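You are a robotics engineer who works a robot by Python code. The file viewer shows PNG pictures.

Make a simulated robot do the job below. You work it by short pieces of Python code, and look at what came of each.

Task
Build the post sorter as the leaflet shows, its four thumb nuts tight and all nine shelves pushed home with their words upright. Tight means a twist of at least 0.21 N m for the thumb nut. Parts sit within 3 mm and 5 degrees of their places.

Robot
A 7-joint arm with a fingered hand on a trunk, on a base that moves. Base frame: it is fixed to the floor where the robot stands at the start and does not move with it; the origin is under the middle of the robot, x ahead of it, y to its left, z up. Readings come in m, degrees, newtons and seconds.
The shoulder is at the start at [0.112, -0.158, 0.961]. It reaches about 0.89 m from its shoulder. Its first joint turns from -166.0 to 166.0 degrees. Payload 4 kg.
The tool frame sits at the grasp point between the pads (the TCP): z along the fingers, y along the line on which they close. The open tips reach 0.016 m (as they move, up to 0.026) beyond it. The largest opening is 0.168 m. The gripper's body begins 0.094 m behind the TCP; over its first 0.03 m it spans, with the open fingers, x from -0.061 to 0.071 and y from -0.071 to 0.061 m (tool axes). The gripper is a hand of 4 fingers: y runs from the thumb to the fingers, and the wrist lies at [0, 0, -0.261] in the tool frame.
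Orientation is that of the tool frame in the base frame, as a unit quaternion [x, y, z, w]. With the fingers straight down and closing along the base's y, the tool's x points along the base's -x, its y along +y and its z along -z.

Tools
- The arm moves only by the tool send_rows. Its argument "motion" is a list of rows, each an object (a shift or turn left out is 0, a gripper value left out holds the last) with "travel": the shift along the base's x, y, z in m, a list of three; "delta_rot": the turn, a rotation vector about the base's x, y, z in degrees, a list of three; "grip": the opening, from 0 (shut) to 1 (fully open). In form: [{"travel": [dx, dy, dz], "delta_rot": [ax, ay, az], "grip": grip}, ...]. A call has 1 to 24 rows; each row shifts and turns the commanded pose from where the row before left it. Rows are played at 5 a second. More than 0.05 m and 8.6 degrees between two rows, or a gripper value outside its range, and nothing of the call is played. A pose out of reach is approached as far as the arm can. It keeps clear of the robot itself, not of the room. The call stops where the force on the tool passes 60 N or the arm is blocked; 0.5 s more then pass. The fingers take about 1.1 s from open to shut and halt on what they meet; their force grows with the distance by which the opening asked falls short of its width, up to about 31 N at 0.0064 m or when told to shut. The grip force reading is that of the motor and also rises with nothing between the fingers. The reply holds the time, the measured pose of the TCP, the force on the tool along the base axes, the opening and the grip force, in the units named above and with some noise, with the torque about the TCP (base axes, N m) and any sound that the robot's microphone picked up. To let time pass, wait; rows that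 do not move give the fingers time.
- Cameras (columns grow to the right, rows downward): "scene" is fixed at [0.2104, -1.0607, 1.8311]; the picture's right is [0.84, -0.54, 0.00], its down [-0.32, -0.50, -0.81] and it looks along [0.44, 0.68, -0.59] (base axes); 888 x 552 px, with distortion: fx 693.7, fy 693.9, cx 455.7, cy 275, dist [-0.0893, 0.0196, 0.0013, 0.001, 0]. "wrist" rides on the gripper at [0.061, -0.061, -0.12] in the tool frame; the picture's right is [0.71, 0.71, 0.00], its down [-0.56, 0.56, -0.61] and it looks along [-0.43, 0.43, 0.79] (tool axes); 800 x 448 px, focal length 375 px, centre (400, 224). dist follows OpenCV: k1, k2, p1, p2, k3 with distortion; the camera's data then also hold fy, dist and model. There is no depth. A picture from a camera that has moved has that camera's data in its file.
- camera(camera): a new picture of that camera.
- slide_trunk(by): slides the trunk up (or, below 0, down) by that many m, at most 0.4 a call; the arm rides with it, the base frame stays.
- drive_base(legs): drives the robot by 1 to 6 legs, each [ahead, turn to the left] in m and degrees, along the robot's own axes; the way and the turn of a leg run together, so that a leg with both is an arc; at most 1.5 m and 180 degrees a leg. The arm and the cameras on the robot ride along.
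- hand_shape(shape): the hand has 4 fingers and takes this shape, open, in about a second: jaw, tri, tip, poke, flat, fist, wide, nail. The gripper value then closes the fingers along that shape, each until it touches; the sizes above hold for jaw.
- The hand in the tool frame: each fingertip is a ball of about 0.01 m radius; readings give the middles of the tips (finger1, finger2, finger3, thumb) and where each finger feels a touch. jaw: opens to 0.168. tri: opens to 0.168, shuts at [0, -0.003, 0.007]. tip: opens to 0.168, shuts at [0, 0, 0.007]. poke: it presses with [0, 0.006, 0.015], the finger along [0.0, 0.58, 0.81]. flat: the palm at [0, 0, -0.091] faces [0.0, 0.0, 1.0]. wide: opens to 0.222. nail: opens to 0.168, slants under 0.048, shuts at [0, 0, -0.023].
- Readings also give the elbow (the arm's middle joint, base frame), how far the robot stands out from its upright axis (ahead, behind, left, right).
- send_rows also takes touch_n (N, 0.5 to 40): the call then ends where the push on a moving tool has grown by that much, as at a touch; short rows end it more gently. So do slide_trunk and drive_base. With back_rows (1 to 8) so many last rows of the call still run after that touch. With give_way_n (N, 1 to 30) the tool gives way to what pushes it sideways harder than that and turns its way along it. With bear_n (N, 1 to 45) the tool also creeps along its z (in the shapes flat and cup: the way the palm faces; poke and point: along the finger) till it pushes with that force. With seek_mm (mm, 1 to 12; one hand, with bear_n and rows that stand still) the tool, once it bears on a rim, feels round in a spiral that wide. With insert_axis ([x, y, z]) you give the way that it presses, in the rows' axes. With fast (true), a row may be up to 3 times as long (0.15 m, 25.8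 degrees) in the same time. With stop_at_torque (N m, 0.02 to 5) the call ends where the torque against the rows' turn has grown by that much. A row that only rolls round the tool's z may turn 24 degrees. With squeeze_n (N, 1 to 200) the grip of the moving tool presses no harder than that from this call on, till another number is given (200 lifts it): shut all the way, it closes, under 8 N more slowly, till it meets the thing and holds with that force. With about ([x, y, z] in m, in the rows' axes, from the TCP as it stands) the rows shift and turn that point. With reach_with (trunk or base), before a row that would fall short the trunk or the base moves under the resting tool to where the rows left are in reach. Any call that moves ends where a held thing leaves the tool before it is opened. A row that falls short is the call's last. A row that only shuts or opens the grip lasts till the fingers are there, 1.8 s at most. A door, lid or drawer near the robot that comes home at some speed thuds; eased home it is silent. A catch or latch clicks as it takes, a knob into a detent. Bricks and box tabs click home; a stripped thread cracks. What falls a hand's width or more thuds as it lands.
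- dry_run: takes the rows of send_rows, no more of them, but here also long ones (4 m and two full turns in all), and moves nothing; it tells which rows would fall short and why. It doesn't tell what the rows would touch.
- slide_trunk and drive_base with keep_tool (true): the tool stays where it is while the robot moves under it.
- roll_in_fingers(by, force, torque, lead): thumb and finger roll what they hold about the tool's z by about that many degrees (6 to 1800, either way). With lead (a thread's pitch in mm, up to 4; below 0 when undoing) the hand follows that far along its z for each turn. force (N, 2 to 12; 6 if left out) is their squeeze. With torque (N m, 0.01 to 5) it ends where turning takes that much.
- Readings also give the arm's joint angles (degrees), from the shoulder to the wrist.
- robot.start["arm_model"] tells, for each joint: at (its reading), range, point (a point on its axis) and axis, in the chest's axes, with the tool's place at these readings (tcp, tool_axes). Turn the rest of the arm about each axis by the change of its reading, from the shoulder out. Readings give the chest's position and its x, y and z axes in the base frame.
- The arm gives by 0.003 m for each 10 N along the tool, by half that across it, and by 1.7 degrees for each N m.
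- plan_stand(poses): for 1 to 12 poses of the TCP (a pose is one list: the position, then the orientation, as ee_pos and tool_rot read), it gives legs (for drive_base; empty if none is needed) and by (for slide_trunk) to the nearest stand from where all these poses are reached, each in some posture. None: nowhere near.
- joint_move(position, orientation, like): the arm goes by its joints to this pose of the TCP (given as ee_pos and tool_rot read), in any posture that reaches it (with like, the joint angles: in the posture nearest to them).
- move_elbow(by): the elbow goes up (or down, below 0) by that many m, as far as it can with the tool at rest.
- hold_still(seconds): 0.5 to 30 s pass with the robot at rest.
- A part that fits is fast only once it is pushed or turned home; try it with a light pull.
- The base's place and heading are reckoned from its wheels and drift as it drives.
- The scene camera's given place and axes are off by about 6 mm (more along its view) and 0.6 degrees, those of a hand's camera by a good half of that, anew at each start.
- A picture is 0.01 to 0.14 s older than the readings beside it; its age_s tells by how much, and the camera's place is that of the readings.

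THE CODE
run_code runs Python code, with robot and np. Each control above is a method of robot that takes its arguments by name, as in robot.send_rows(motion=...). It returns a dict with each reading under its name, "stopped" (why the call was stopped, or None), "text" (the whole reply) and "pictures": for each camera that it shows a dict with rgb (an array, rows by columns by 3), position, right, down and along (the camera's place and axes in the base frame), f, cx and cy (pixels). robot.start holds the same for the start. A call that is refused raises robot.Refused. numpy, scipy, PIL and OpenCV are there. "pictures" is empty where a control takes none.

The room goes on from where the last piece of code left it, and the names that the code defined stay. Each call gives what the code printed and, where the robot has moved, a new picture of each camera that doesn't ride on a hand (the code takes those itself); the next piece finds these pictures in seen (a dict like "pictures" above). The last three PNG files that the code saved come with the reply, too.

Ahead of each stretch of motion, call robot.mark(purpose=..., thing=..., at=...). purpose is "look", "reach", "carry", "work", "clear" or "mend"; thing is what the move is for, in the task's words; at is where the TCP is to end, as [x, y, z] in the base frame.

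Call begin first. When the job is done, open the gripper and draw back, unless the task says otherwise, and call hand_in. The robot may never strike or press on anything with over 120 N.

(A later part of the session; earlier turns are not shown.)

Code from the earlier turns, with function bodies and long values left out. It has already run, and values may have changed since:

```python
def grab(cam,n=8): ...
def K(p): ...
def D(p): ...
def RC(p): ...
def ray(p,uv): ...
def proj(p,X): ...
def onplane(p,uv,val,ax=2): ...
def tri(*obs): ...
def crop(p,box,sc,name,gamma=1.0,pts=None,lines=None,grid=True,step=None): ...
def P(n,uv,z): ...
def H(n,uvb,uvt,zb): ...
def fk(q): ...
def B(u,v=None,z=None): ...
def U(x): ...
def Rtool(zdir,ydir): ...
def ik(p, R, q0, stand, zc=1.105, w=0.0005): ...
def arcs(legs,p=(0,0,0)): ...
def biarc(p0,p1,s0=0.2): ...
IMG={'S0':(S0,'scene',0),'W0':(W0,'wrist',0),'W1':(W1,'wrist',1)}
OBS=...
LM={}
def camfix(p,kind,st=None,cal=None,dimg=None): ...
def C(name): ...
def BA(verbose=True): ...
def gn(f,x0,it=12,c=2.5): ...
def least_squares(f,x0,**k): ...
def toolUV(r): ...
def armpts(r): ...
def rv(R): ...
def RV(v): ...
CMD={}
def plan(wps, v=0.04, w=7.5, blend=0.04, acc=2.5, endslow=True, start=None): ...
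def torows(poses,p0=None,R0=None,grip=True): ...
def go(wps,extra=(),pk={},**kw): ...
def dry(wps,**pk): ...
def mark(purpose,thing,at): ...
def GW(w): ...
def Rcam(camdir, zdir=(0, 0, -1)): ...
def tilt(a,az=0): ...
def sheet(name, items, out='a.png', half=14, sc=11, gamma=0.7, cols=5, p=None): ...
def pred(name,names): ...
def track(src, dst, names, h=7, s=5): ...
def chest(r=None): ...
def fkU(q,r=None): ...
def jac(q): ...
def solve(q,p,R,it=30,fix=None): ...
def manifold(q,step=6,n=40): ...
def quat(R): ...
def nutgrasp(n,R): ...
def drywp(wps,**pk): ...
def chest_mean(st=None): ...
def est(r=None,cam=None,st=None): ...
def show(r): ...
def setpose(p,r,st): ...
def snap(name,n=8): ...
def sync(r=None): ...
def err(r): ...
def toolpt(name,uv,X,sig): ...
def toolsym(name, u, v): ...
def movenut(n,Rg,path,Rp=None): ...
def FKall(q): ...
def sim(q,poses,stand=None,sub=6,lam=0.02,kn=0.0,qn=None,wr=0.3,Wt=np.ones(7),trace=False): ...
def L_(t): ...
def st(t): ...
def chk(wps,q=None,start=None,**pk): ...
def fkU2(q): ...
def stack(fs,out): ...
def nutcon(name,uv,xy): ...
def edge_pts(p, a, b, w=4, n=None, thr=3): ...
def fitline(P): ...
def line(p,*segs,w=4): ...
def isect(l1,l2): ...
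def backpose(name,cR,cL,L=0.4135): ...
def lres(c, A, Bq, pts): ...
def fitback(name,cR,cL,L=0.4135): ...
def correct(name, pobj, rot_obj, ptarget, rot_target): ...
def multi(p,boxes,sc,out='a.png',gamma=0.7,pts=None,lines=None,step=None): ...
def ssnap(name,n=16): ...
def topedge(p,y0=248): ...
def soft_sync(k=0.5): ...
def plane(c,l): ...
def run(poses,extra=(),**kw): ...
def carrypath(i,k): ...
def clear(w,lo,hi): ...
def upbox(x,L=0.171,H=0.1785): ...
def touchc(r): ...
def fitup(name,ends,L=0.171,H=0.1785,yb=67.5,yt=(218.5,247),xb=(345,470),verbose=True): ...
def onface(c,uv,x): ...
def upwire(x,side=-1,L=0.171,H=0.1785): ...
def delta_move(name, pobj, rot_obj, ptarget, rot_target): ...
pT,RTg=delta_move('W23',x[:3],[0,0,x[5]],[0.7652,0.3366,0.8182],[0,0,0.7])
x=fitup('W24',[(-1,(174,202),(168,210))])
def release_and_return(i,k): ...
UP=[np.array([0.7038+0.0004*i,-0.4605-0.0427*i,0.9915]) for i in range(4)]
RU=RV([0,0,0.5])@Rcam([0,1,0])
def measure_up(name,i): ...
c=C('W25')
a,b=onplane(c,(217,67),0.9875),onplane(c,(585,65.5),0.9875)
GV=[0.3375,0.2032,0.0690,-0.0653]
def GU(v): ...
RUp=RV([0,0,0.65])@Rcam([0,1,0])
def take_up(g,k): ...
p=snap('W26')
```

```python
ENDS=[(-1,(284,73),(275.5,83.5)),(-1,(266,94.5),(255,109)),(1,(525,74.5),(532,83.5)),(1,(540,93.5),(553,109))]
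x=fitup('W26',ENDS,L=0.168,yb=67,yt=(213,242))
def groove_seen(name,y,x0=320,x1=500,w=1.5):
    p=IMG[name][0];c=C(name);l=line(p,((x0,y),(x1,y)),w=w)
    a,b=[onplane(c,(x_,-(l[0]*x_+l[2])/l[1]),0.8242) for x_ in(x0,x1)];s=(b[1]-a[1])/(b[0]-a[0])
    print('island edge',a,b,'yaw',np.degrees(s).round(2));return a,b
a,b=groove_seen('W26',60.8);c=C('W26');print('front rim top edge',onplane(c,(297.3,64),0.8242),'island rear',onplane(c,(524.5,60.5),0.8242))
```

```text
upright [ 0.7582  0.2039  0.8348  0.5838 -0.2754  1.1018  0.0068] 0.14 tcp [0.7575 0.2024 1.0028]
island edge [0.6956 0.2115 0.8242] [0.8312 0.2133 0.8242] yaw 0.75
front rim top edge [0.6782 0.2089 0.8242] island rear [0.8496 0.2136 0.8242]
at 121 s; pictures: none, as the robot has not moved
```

```python
def seat_up(name,x,vg,ug,name2,yb,yt,ends=ENDS):
    pT,RTg=delta_move(name,x[:3],x[3:6],[ug-0.0003,vg,0.829],[0,0,0.65])
    r=go([(pT,RTg)],pk=dict(v=0.004),extra=[{}])
    p=snap(name2);x=fitup(name2,ends,L=0.168,yb=yb,yt=yt);return x
x=seat_up('W26',x,0.2028,0.766,'W27',67,(213,242))
multi(IMG['W27'][0],[(240,5,350,130),(470,5,580,130)],7,'b.png')
```

```text
t 123.3 stop None uvz [0.7663 0.2038 0.997 ] F [ 0.3 -0.1 -2.4] T [-0.   -0.02  0.01] w 0.0222 gf 31.0 q [-66.2, 31.6, 7.7, 109.5, 0.0, 63.4, 79.9] chest z 1.1021
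   est [0.7658 0.2038 0.997 ] est-cmd mm [-0.9  0.  -0.1] deg [0.26 0.23 0.1 ]
   >> ['touch: [[0.0132, 0.0044, 0.0063], [0.0038, 0.0137, 0.006], [-0.0152, -0.0037, 0.0063], [-0.0042, -0.0126, 0.0051]]', "joints allow a turn about the tool's z of: [100.0, -270.0]"]
upright [ 0.7654  0.2038  0.8283  0.2425 -0.0162  0.6018  0.0069] 0.19 tcp [0.7657 0.2039 0.997 ]
at 123 s; pictures: scene, b.png
```

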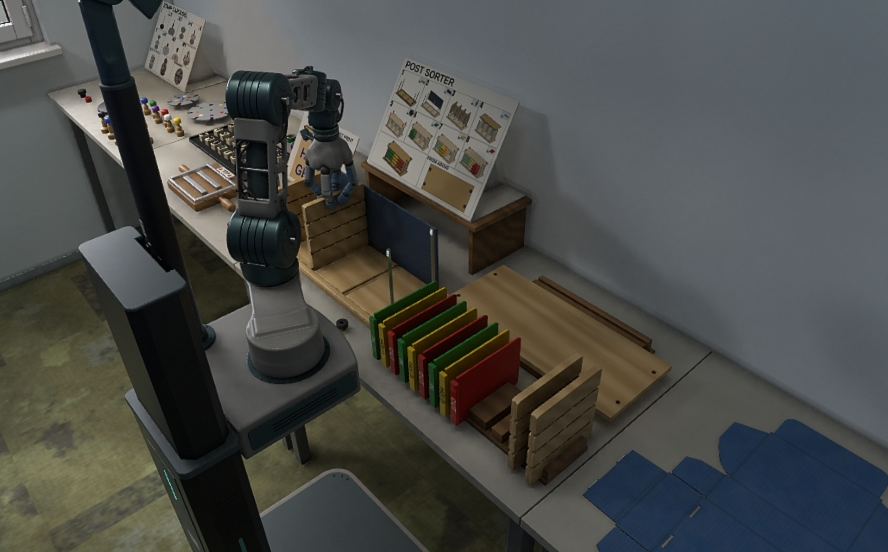

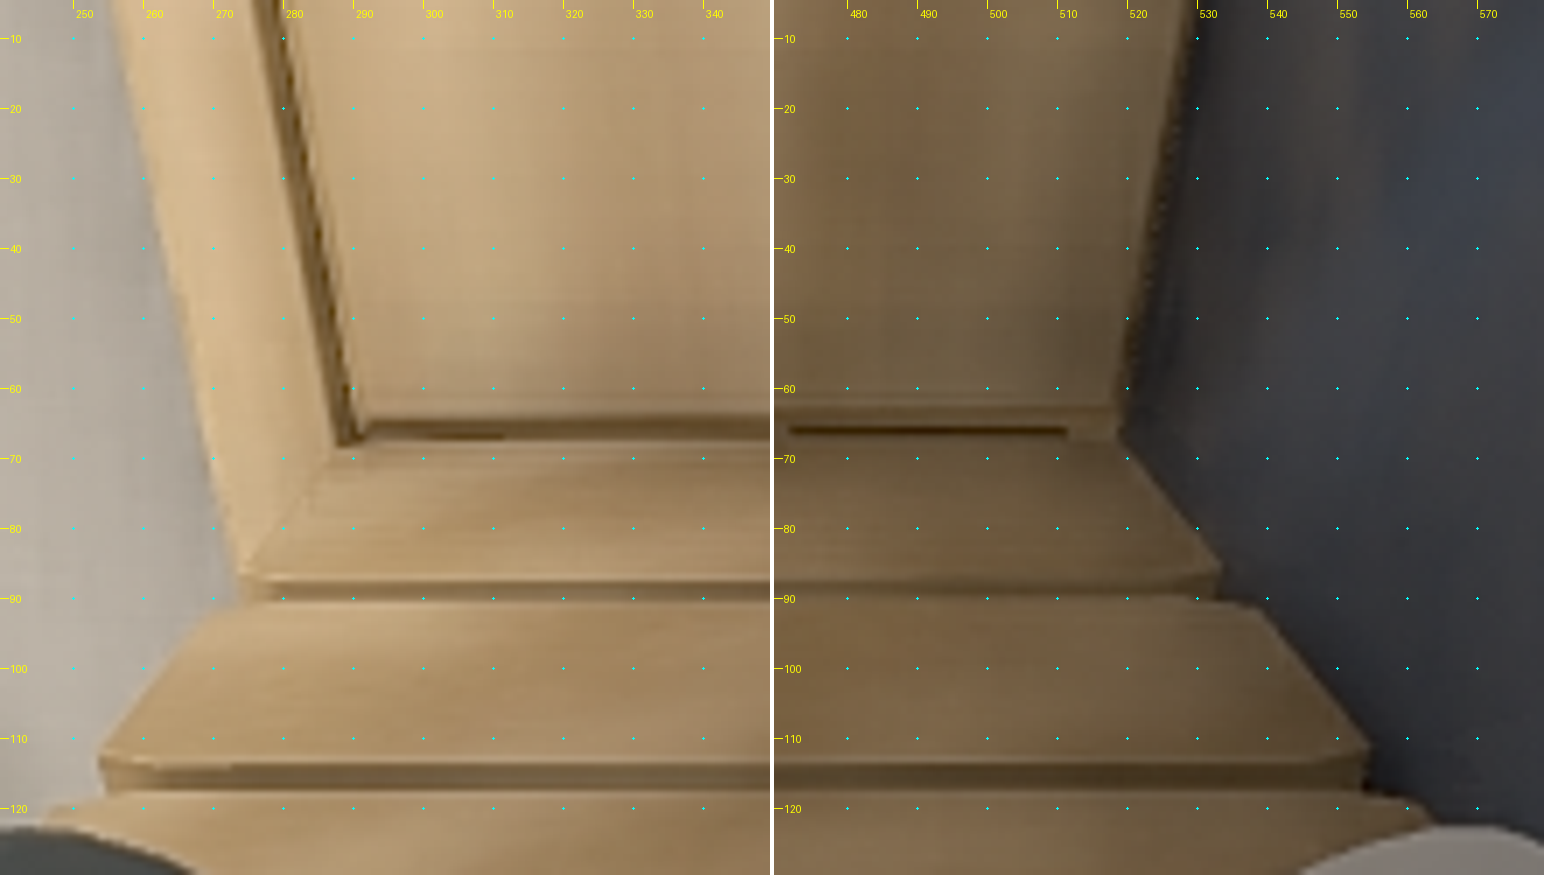

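```python
def lower_up(name,x,vg,ug,name2):
    pT,RTg=delta_move(name,x[:3],[0,0,x[5]],[ug,vg,0.8185],[0,0,0.65]);mark('work','upright',pT)
    z0=x[2]-0.8185
    r=run([(pT+[0,0,z],RTg,0) for z in np.r_[z0-0.002,np.arange(z0-0.004,-0.0056,-0.0015)]],touch_n=8)
    dz=est()[0][2]-IMG[name][0]['tool'][0][2];print('foot at',x[2]+dz)
    p=snap(name2);multi(p,[(240,5,350,130),(470,5,580,130)],7,'b.png');return x[2]+dz
a,b=groove_seen('W27',63.7);vg=(a+b)[1]/2-0.0096;print(vg)
zf=lower_up('W27',x,vg,0.766,'W28')
if zf<0.8205:
    r=release_and_return(2,1);m=measure_up('W29',2)
```

```text
island edge [0.7034 0.2115 0.8242] [0.8368 0.2129 0.8242] yaw 0.59
0.20260881584666646
t 125.8 stop stopped in row 9: the force on the tool changed by as much as was asked; the commanded pose now lies on the row's line, as far along as the tool got uvz [0.765  0.2029 0.9877] F [-0.1 -0.9 -1.1] T [0.03 0.02 0.02] w 0.0217 gf 30.4 q [-66.1, 31.7, 8.3, 110.7, -0.1, 61.6, 79.8] chest z 1.1021
   est [0.7654 0.2028 0.9878] est-cmd mm [-1.8  0.2  0. ] deg [0.34 0.26 0.05]
   >> ['touch: [[0.014, 0.0038, 0.0052], [0.0036, 0.0146, 0.0063], [-0.0153, -0.0046, 0.0064], [-0.0038, -0.0129, 0.0061]]', "joints allow a turn about the tool's z of: [100.0, -270.0]"]
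foot at 0.8191066465843834
t 127.0 stop None uvz [0.7657 0.2022 0.9859] F [-0.2  0.3 -0.2] T [0.01 0.04 0.05] w 0.037 gf 0.0 q [-66.0, 31.7, 8.5, 110.9, 0.0, 61.3, 79.7] chest z 1.1021
   est [0.766  0.2019 0.9858] est-cmd mm [-1.2 -0.8 -1.3] deg [0.24 0.27 0.  ]
   >> ["joints allow a turn about the tool's z of: [100.0, -270.0]"]
every row is in reach
t 133.3 stop None uvz [ 0.705  -0.5749  1.045 ] F [-0.   0.9 -0.2] T [ 0.01 -0.02  0.  ] w 0.029 gf 0.0 q [26.9, 43.0, 13.4, 92.4, 0.7, 74.4, -25.3] chest z 1.1022
   est [ 0.7049 -0.5744  1.0447] est-cmd mm [ 0.3  1.5 -1.8] deg [ 0.1   0.2  -0.11]
   >> ["joints allow a turn about the tool's z of: [200.0, -150.0]"]
edges [[ 0.7029 -0.5397  0.9915]
 [ 0.703  -0.5531  0.9915]] yaw [np.float64(0.71), np.float64(0.68)] hBR {'hBR': array([736.017 ,  94.0864])}
at 133 s; pictures: scene, b.png, a.png
```

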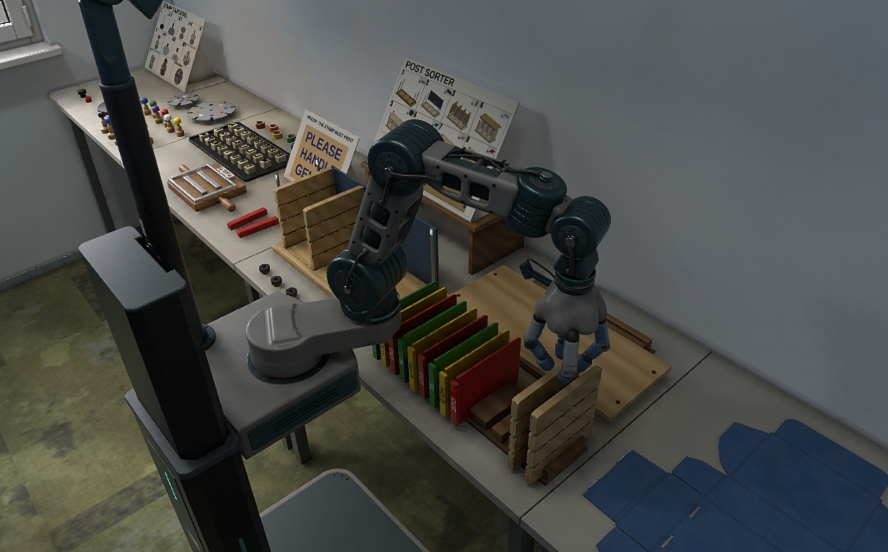

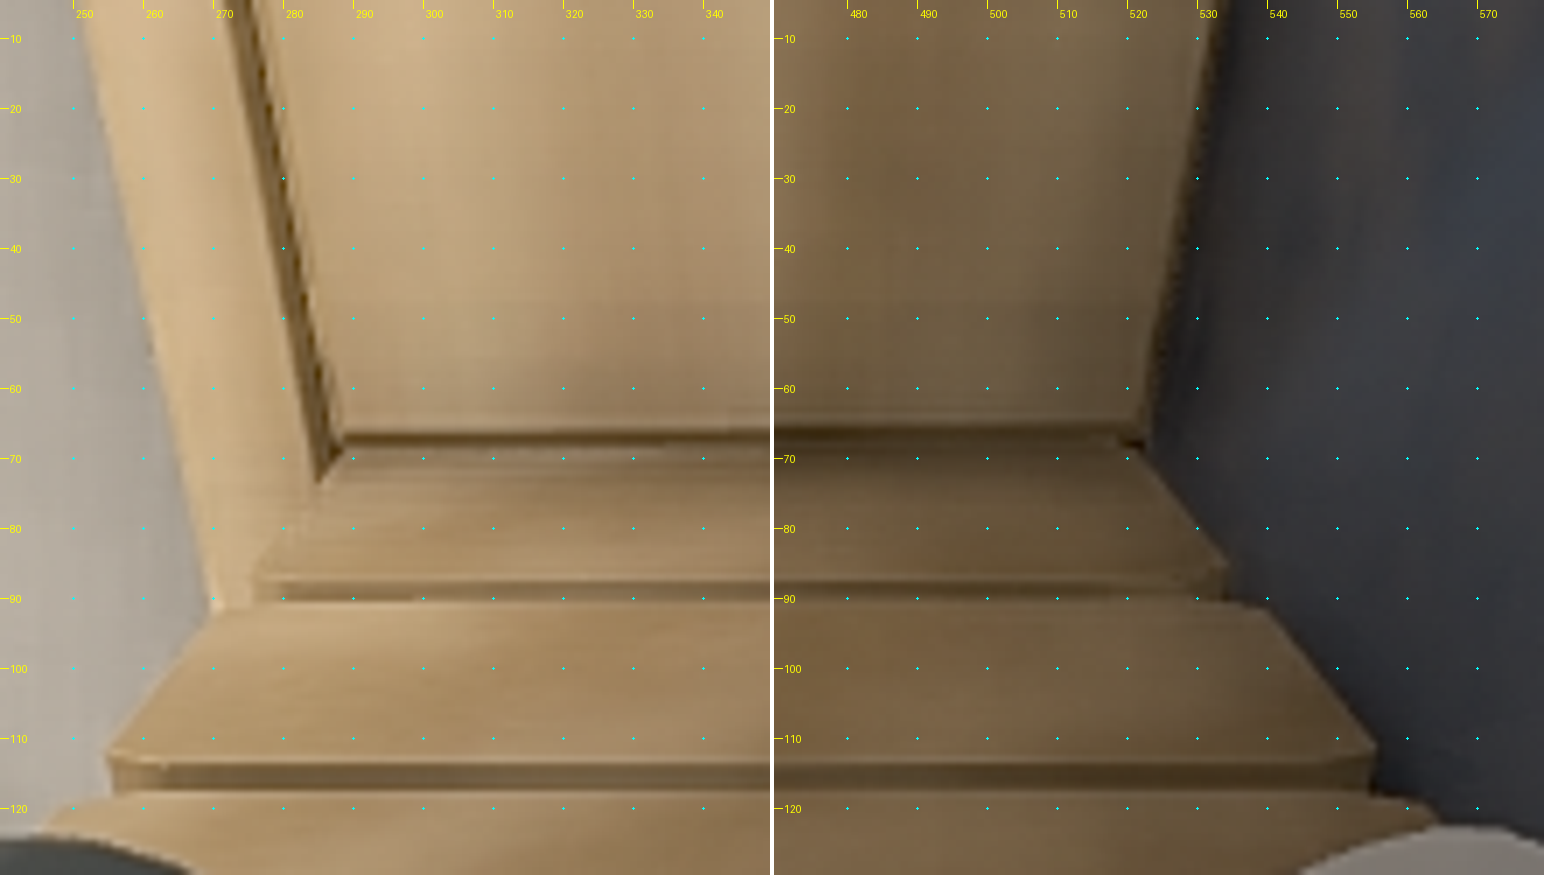

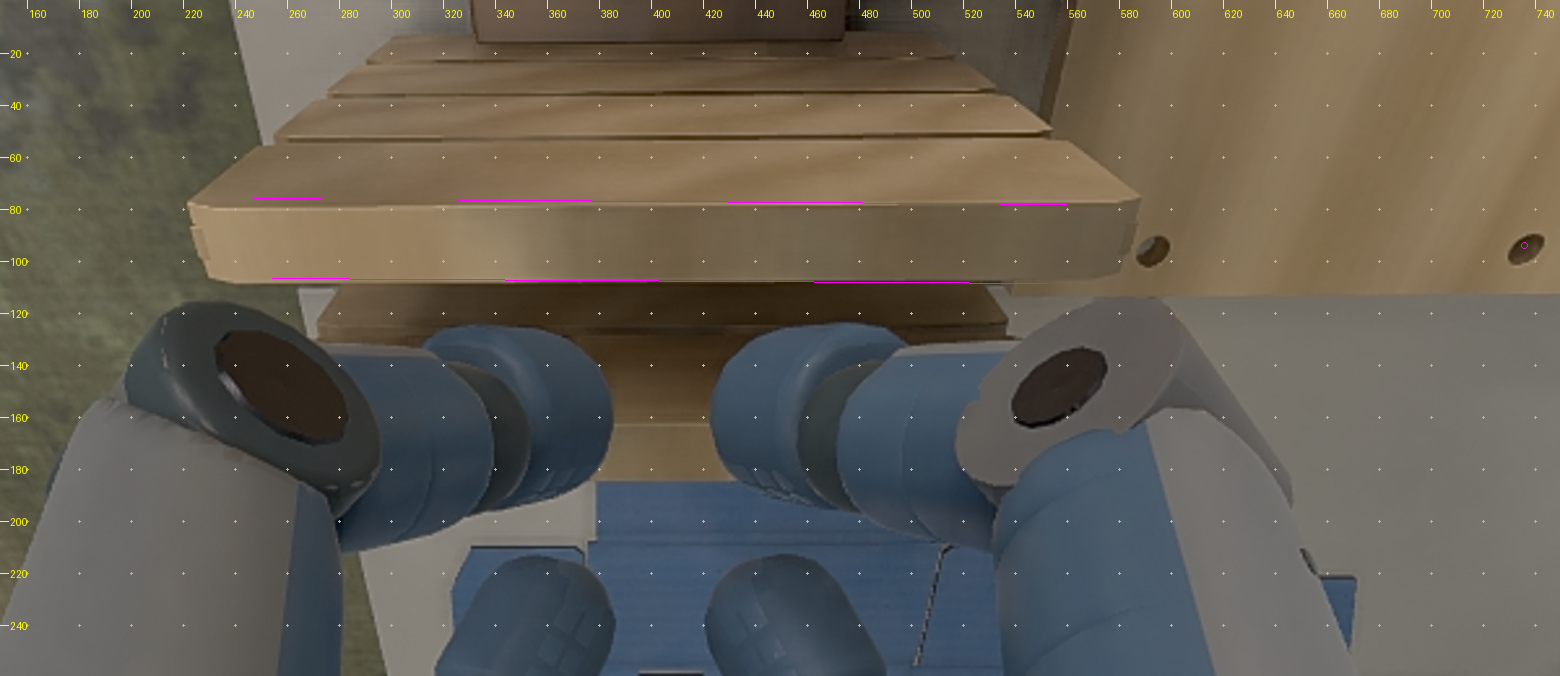

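```python
c=C('W29');a,b=onplane(c,(221.5,78),0.9875),onplane(c,(588,75.5),0.9875);print(a,b,(a+b)/2,b[0]-a[0])
OBS['W29']=dict(hFR=(593,96),hBR=(736.5,95.3));sheet('W29',OBS['W29'],'c.png')
r=take_up(np.array([(a+b)[0]/2,-0.5463,0.980]),2)
p=snap('W30');crop(p,(0,0,800,448),2,'a.png',0.7);multi(p,[(240,5,350,130),(470,5,580,130)],7,'b.png')
```

```text
[ 0.621  -0.5412  0.9875] [ 0.7888 -0.5389  0.9875] [ 0.7049 -0.54    0.9875] 0.16775112607172682
t 134.7 stop None uvz [ 0.7032 -0.5455  1.0082] F [-0.   1.5 -0.4] T [-0.   -0.06  0.01] w 0.029 gf 0.0 q [23.1, 46.6, 10.6, 103.3, 0.5, 66.0, -24.9] chest z 1.1022
   est [ 0.7035 -0.5453  1.0087] est-cmd mm [-1.4  1.  -1.3] deg [-0.1   0.13 -0.18]
   >> ["joints allow a turn about the tool's z of: [200.0, -160.0]"]
t 136.4 stop None uvz [ 0.7054 -0.5469  0.9793] F [-0.6 -0.2 -0.3] T [-0.   -0.01  0.01] w 0.029 gf 0.1 q [22.8, 46.8, 13.5, 105.8, 0.4, 60.7, -24.7] chest z 1.1022
   est [ 0.7057 -0.5469  0.979 ] est-cmd mm [ 0.1 -0.1 -1. ] deg [-0.11  0.13 -0.17]
   >> ["joints allow a turn about the tool's z of: [200.0, -150.0]"]
t 137.8 stop None uvz [ 0.705  -0.5483  0.9797] F [-0.8 -1.1  0.4] T [-0.   -0.02 -0.02] w 0.0241 gf 30.7 q [22.9, 46.9, 13.6, 105.7, 0.4, 60.6, -24.8] chest z 1.1022
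   est [ 0.7049 -0.5484  0.9791] est-cmd mm [-0.7 -1.5 -0.9] deg [-0.17  0.17 -0.22]
   >> ['mean force: [0.07, 0.31, 0.38]', 'touch: [[0.0131, 0.0043, 0.0052], [0.0043, 0.0144, 0.005], [-0.0161, -0.0033, 0.0051], [-0.0035, -0.0127, 0.0052]]', "joints allow a turn about the tool's z of: [200.0, -150.0]"]
every row is in reach
t 144.7 stop None uvz [0.7566 0.0696 1.0031] F [ 0.4 -1.  -2.4] T [-0.01 -0.02  0.06] w 0.0233 gf 31.7 q [-56.3, 40.0, -11.0, 129.0, -0.1, 62.1, 61.4] chest z 1.1026
   est [0.7568 0.0693 1.0028] est-cmd mm [-3.   0.3 -0.2] deg [0.04 0.13 0.05]
   >> ['mean force: [-0.02, -0.2, -2.56]', 'touch: [[0.0136, 0.004, 0.0043], [0.0045, 0.0152, 0.0052], [-0.0143, -0.0041, 0.0051], [-0.0034, -0.0139, 0.0046]]', "joints allow a turn about the tool's z of: [120.0, -260.0]"]
at 145 s; pictures: scene, c.png, a.png, b.png
```

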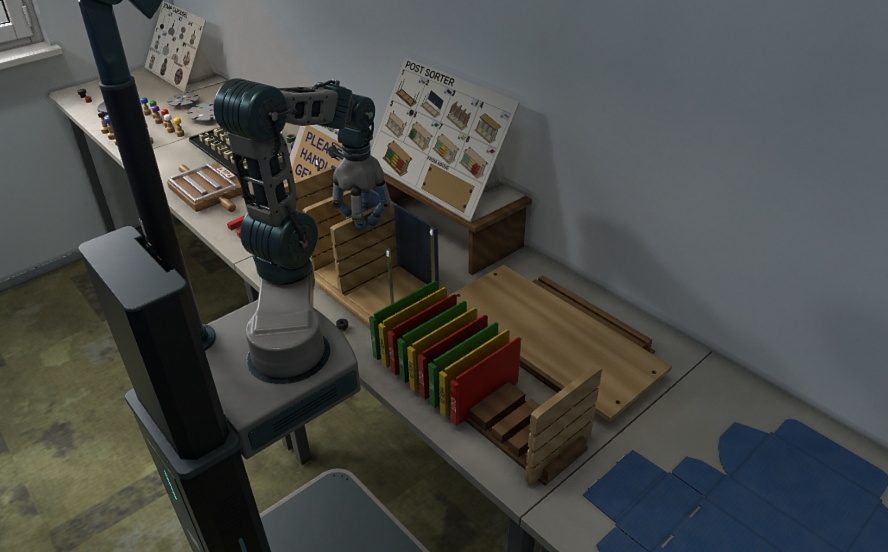

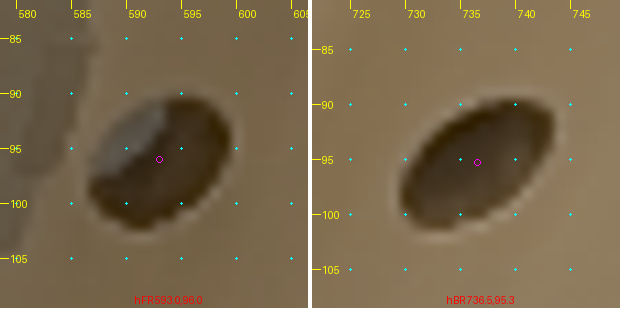

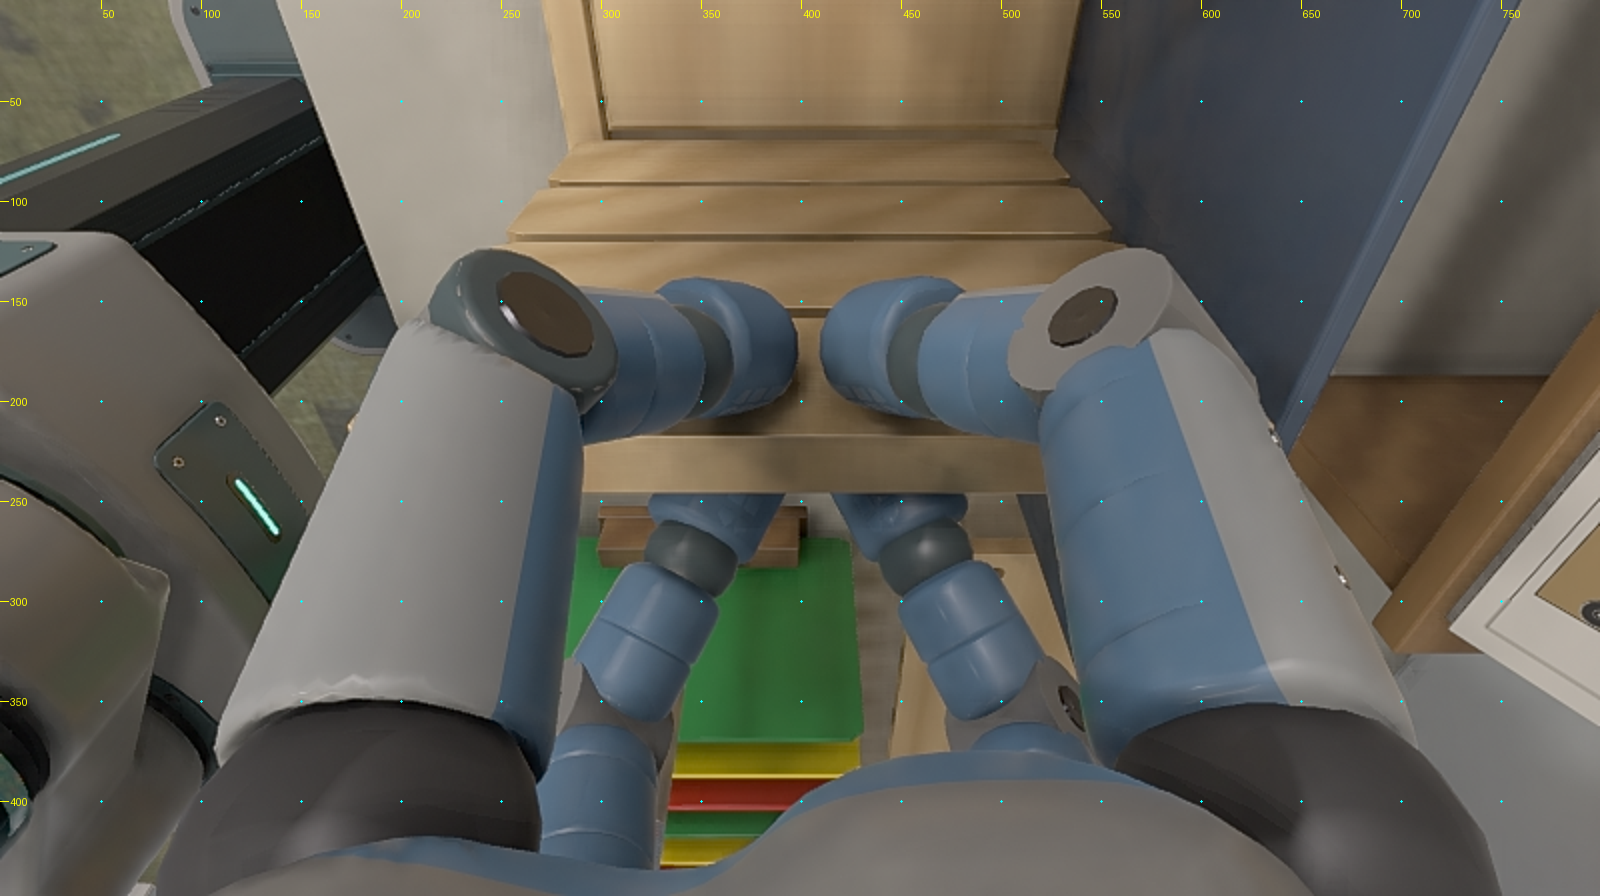

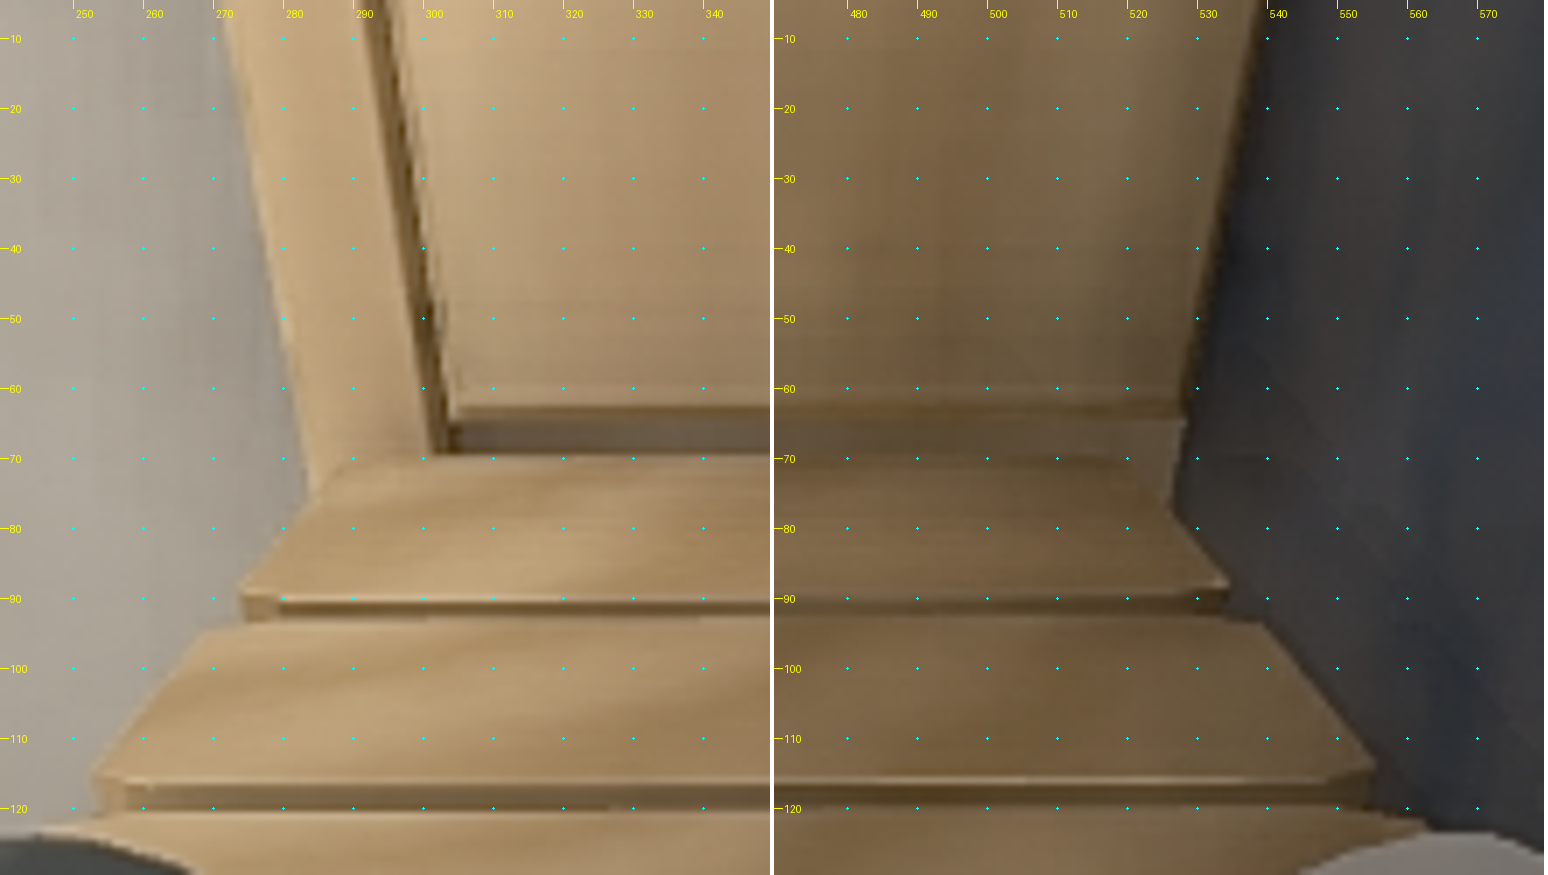

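```python
E3=[(s,(a[0],a[1]+2.3),(b[0]+(1 if s>0 else 0),b[1]+2.3)) for s,a,b in ENDS]
x=fitup('W30',E3,L=0.168,yb=69.3,yt=(217.5,246.5))
a,b=groove_seen('W30',62.2);c=C('W30');print('front rim top edge',onplane(c,(300,64),0.8242),'island rear',onplane(c,(527.5,61.7),0.8242))
vg=(a+b)[1]/2-0.0096
x=seat_up('W30',x,vg,0.7665,'W31',69.3,(217.5,246.5),E3)
multi(IMG['W31'][0],[(240,5,350,130),(470,5,580,130)],7,'b.png')
```

```text
upright [ 0.758   0.0698  0.8373  0.2496 -0.222   0.7401  0.0067] 0.09 tcp [0.7568 0.0692 1.0027]
island edge [0.6946 0.0773 0.8242] [0.8304 0.0791 0.8242] yaw 0.75
front rim top edge [0.6793 0.076  0.8242] island rear [0.8511 0.0796 0.8242]
t 147.4 stop None uvz [0.768  0.0688 0.994 ] F [-0.2 -0.6 -2.8] T [ 0.    0.   -0.01] w 0.023 gf 30.9 q [-55.4, 39.5, -8.5, 128.4, -0.1, 60.2, 61.0] chest z 1.1026
   est [0.7676 0.0685 0.994 ] est-cmd mm [-1.1  0.  -0.7] deg [ 0.29 -0.09  0.14]
   >> ['touch: [[0.0126, 0.0041, 0.0051], [0.0038, 0.015, 0.0046], [-0.0145, -0.0043, 0.005], [-0.0036, -0.0132, 0.0048]]', "joints allow a turn about the tool's z of: [120.0, -260.0]"]
upright [ 0.7696  0.0679  0.8282  0.0503 -0.6285  0.8847  0.0068] 0.09 tcp [0.7677 0.0683 0.9942]
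at 147 s; pictures: scene, b.png
```

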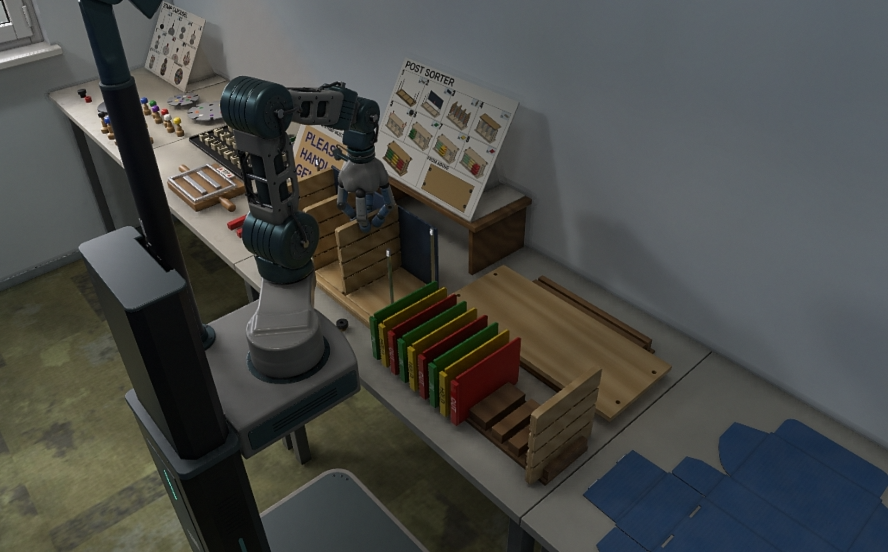

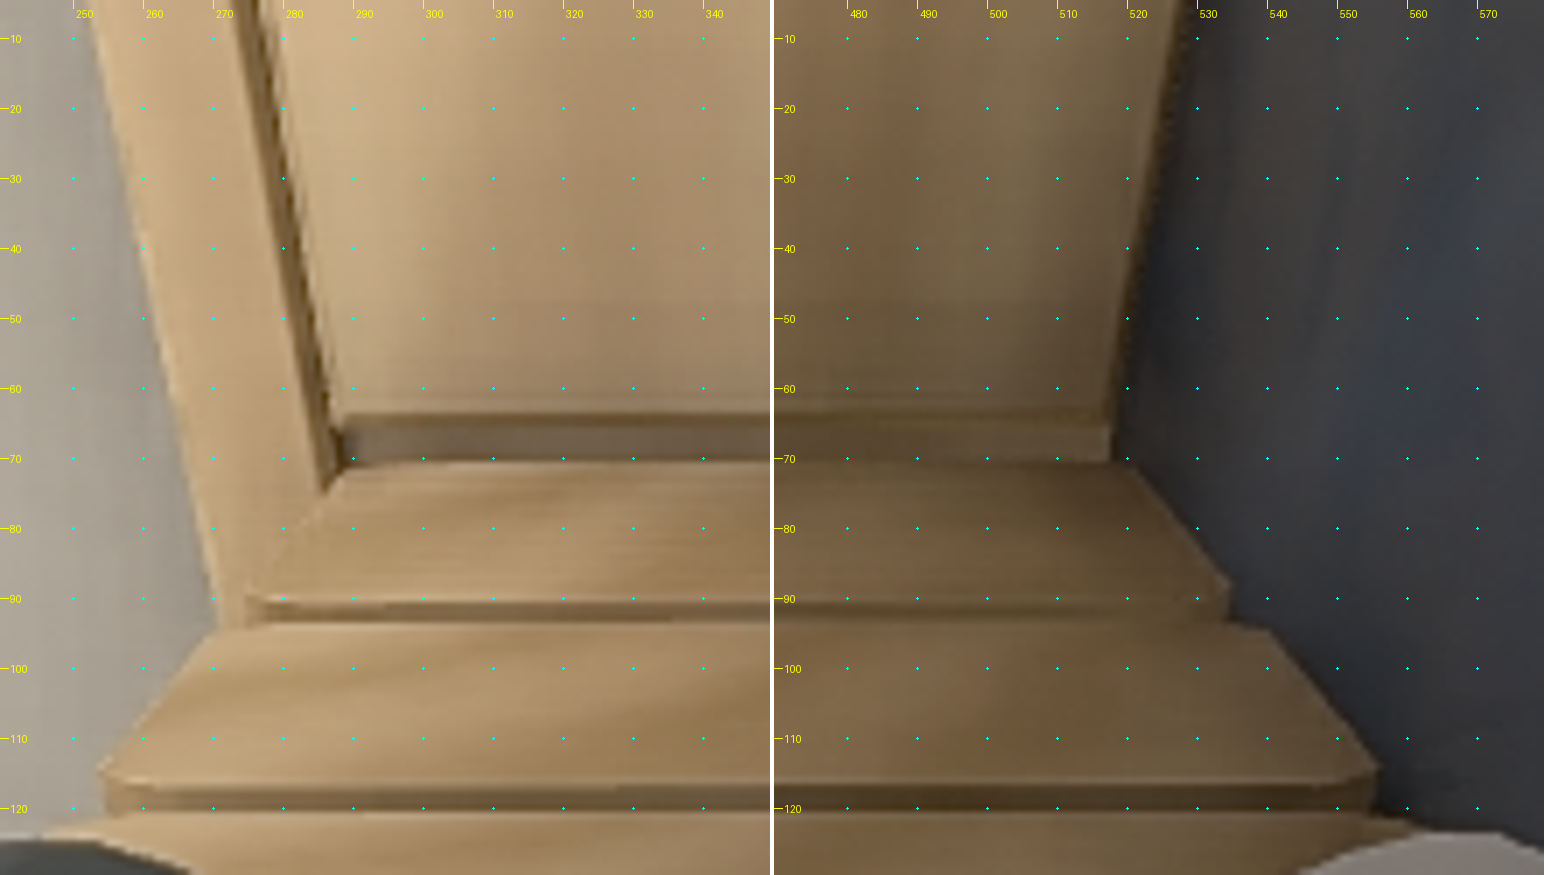

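```python
def backtop(name,pts):
    p=IMG[name][0];c=C(name);E=edge_pts(p,*pts,w=8,n=6);print('back top rear edge',onplane(c,E,0.997).round(4)[[0,-1]])
c=C('W30');backtop('W30',proj(c,np.array([[0.8594,0.10,0.997],[0.859,0.135,0.997]])))
c=C('W31');backtop('W31',proj(c,np.array([[0.8594,0.10,0.997],[0.859,0.135,0.997]])))
a,b=groove_seen('W31',63.2);vg=(a+b)[1]/2-0.0096;print(vg)
zf=lower_up('W31',x,vg,0.7676,'W32')
if zf<0.8205:
    r=release_and_return(3,2);m=measure_up('W33',3)
```

```text
back top rear edge [[0.8588 0.1002 0.997 ]
 [0.8584 0.1352 0.997 ]]
back top rear edge [[0.8593 0.1    0.997 ]
 [0.859  0.135  0.997 ]]
island edge [0.7072 0.0776 0.8242] [0.8393 0.0794 0.8242] yaw 0.78
0.06891372511183977
t 149.6 stop stopped in row 9: the force on the tool changed by as much as was asked; the commanded pose now lies on the row's line, as far along as the tool got uvz [0.7675 0.0689 0.985 ] F [ 0.6  1.1 -1.4] T [ 0.09  0.05 -0.04] w 0.0233 gf 30.8 q [-55.3, 39.2, -7.4, 129.2, 0.0, 58.7, 61.2] chest z 1.1025
   est [0.7671 0.0686 0.9858] est-cmd mm [ 0.4 -0.9  0. ] deg [0.09 0.29 0.2 ]
   >> ['touch: [[0.0131, 0.0035, 0.0043], [0.004, 0.0152, 0.0061], [-0.0148, -0.0036, 0.0046], [-0.0035, -0.0131, 0.0047]]', "joints allow a turn about the tool's z of: [120.0, -260.0]"]
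foot at 0.8198524846226403
t 151.2 stop None uvz [0.7667 0.0675 0.9839] F [-0.1  0.2  0.4] T [-0.   -0.02  0.01] w 0.0341 gf 0.0 q [-55.4, 39.2, -7.4, 129.5, 0.4, 58.4, 61.0] chest z 1.1026
   est [0.7665 0.0675 0.9845] est-cmd mm [-0.3 -2.  -0.6] deg [-0.05  0.19  0.24]
   >> ["joints allow a turn about the tool's z of: [120.0, -260.0]"]
every row is in reach
t 156.0 stop None uvz [ 0.7031 -0.6211  1.0452] F [0.  0.1 0.3] T [-0.01  0.03 -0.01] w 0.0301 gf 0.0 q [31.6, 39.4, 20.7, 82.2, 0.4, 77.0, -26.5] chest z 1.1018
   est [ 0.7034 -0.6204  1.0455] est-cmd mm [-1.6 -1.8 -1. ] deg [-0.08  0.08  0.26]
   >> ["joints allow a turn about the tool's z of: [270.0, -150.0]"]
edges [[ 0.7013 -0.5822  0.9915]
 [ 0.7017 -0.597   0.9915]] yaw [np.float64(0.58), np.float64(-0.51)] hBR {'hBR': array([768.8003,  34.5526])}
at 156 s; pictures: scene, b.png, a.png
```

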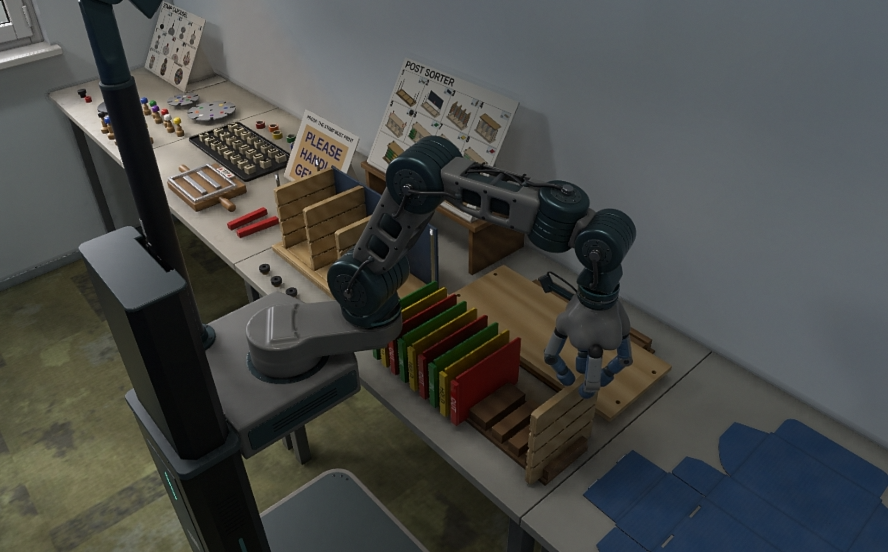

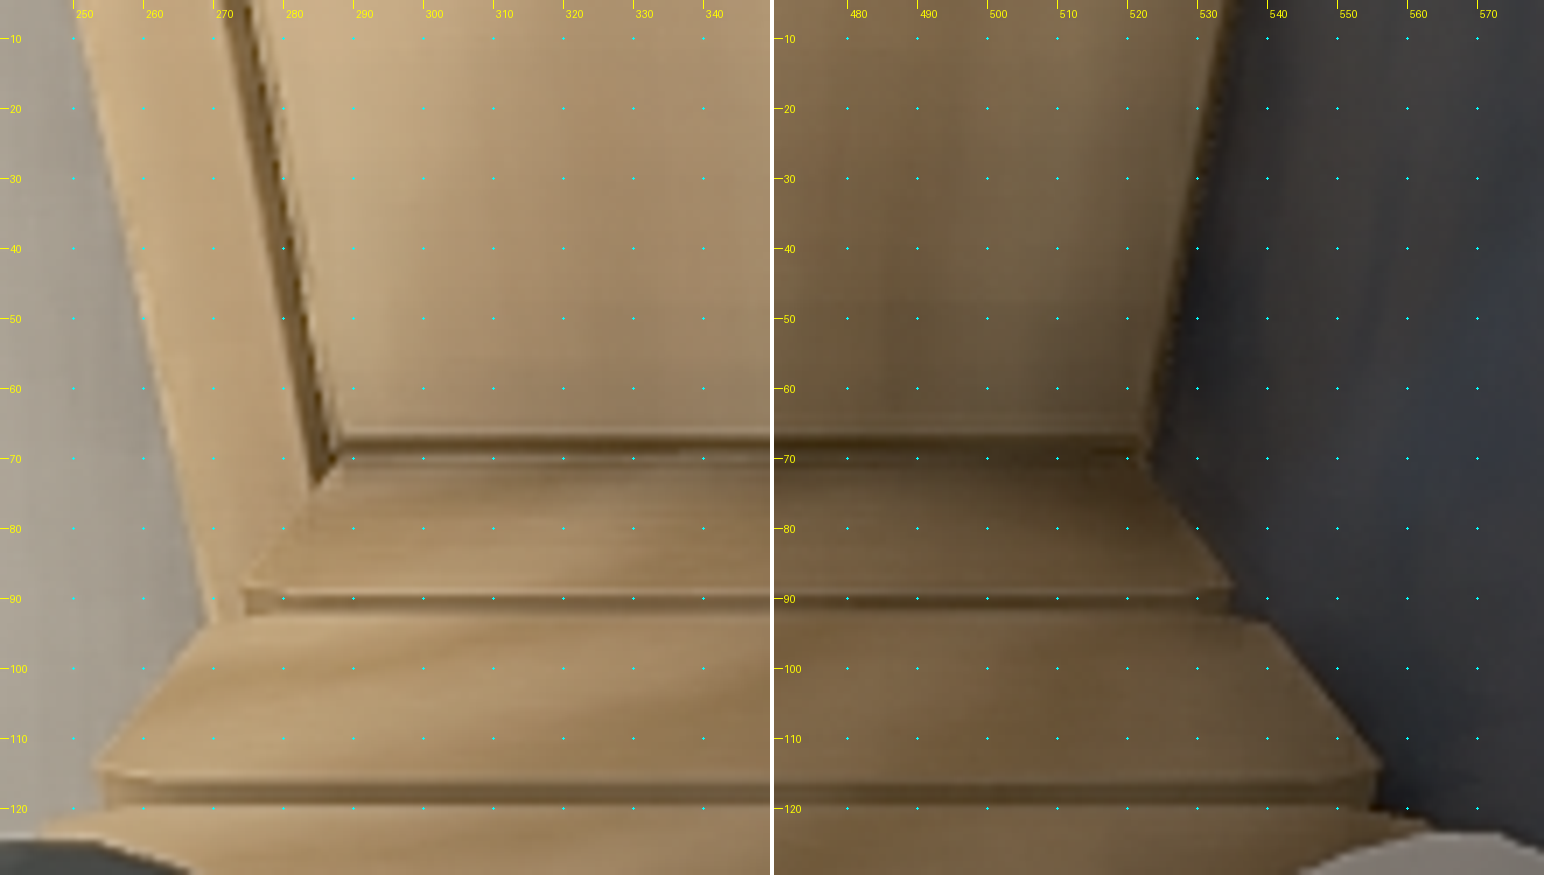

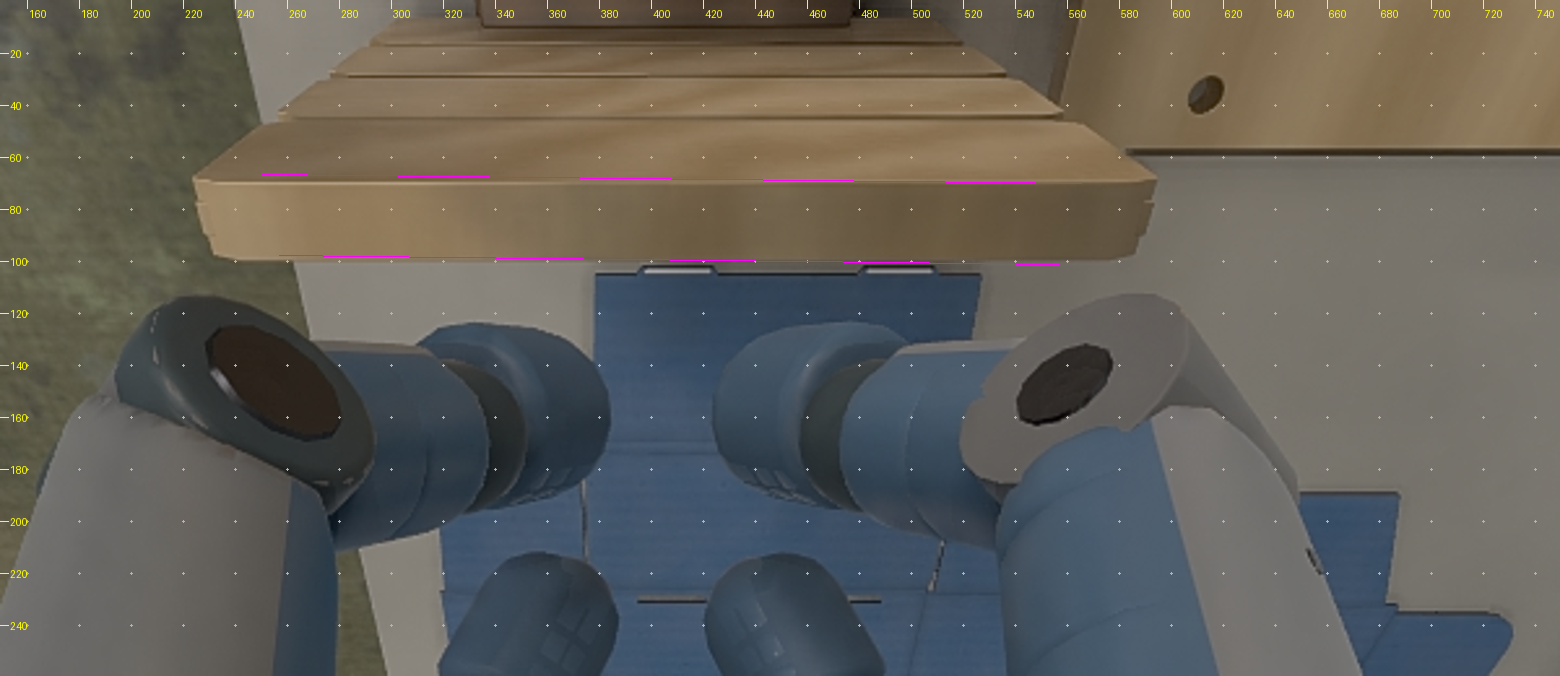

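```python
c=C('W33');a,b=onplane(c,(223.5,68),0.9875),onplane(c,(594.5,67.5),0.9875);print(a,b,(a+b)/2,b[0]-a[0])
OBS['W29']=dict(hFR=(593,96.2),hBR=(736.4,95.4))
r=take_up(np.array([(a+b)[0]/2,-0.589,0.980]),3)
p=snap('W34');crop(p,(0,0,800,448),2,'a.png',0.7);multi(p,[(240,5,350,130),(470,5,580,130)],7,'b.png')
```

```text
[ 0.6213 -0.5835  0.9875] [ 0.7895 -0.5814  0.9875] [ 0.7054 -0.5824  0.9875] 0.1682742308081273
t 157.4 stop None uvz [ 0.7038 -0.5888  1.0063] F [ 0.2 -0.  -0.6] T [ 0.01 -0.    0.  ] w 0.0299 gf 0.0 q [27.1, 43.7, 17.5, 94.4, 0.3, 67.9, -26.1] chest z 1.1018
   est [ 0.704  -0.5887  1.0072] est-cmd mm [-1.4  0.3 -2.8] deg [-0.24  0.04  0.22]
   >> ["joints allow a turn about the tool's z of: [200.0, -150.0]"]
t 159.2 stop None uvz [ 0.7055 -0.5903  0.9777] F [ 0.4  0.3 -0.6] T [-0.01 -0.01  0.01] w 0.0299 gf 0.1 q [26.6, 44.3, 20.0, 97.1, 0.2, 62.8, -26.0] chest z 1.1018
   est [ 0.7053 -0.5898  0.9777] est-cmd mm [-0.9 -0.6 -2.3] deg [-0.12  0.01  0.17]
   >> ["joints allow a turn about the tool's z of: [200.0, -150.0]"]
t 160.5 stop None uvz [ 0.7056 -0.5904  0.9775] F [-0.6  0.  -0.2] T [ 0.    0.   -0.01] w 0.0245 gf 31.2 q [26.6, 44.2, 20.0, 97.1, 0.2, 62.8, -26.1] chest z 1.1018
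   est [ 0.7057 -0.5897  0.9776] est-cmd mm [-0.4 -0.5 -2.4] deg [-0.19  0.05  0.27]
   >> ['mean force: [-0.18, -0.02, 0.11]', 'touch: [[0.0146, 0.004, 0.0052], [0.0037, 0.0138, 0.0051], [-0.0144, -0.004, 0.0051], [-0.0044, -0.014, 0.0047]]', "joints allow a turn about the tool's z of: [200.0, -150.0]"]
every row is in reach
t 166.9 stop None uvz [ 0.7616 -0.066   1.0021] F [ 0.4  0.1 -1.5] T [ 0.02 -0.01 -0.01] w 0.0248 gf 31.0 q [-41.0, 49.7, -19.8, 136.9, 0.4, 63.0, 36.0] chest z 1.1016
   est [ 0.761  -0.0659  1.0023] est-cmd mm [-0.4 -0.6 -0.7] deg [-0.16  0.1  -0.02]
   >> ['mean force: [0.4, -0.04, -2.43]', 'touch: [[0.0136, 0.0045, 0.0054], [0.0034, 0.014, 0.0048], [-0.014, -0.0042, 0.0058], [-0.004, -0.014, 0.0054]]', "joints allow a turn about the tool's z of: [140.0, -240.0]"]
at 167 s; pictures: scene, a.png, b.png
```

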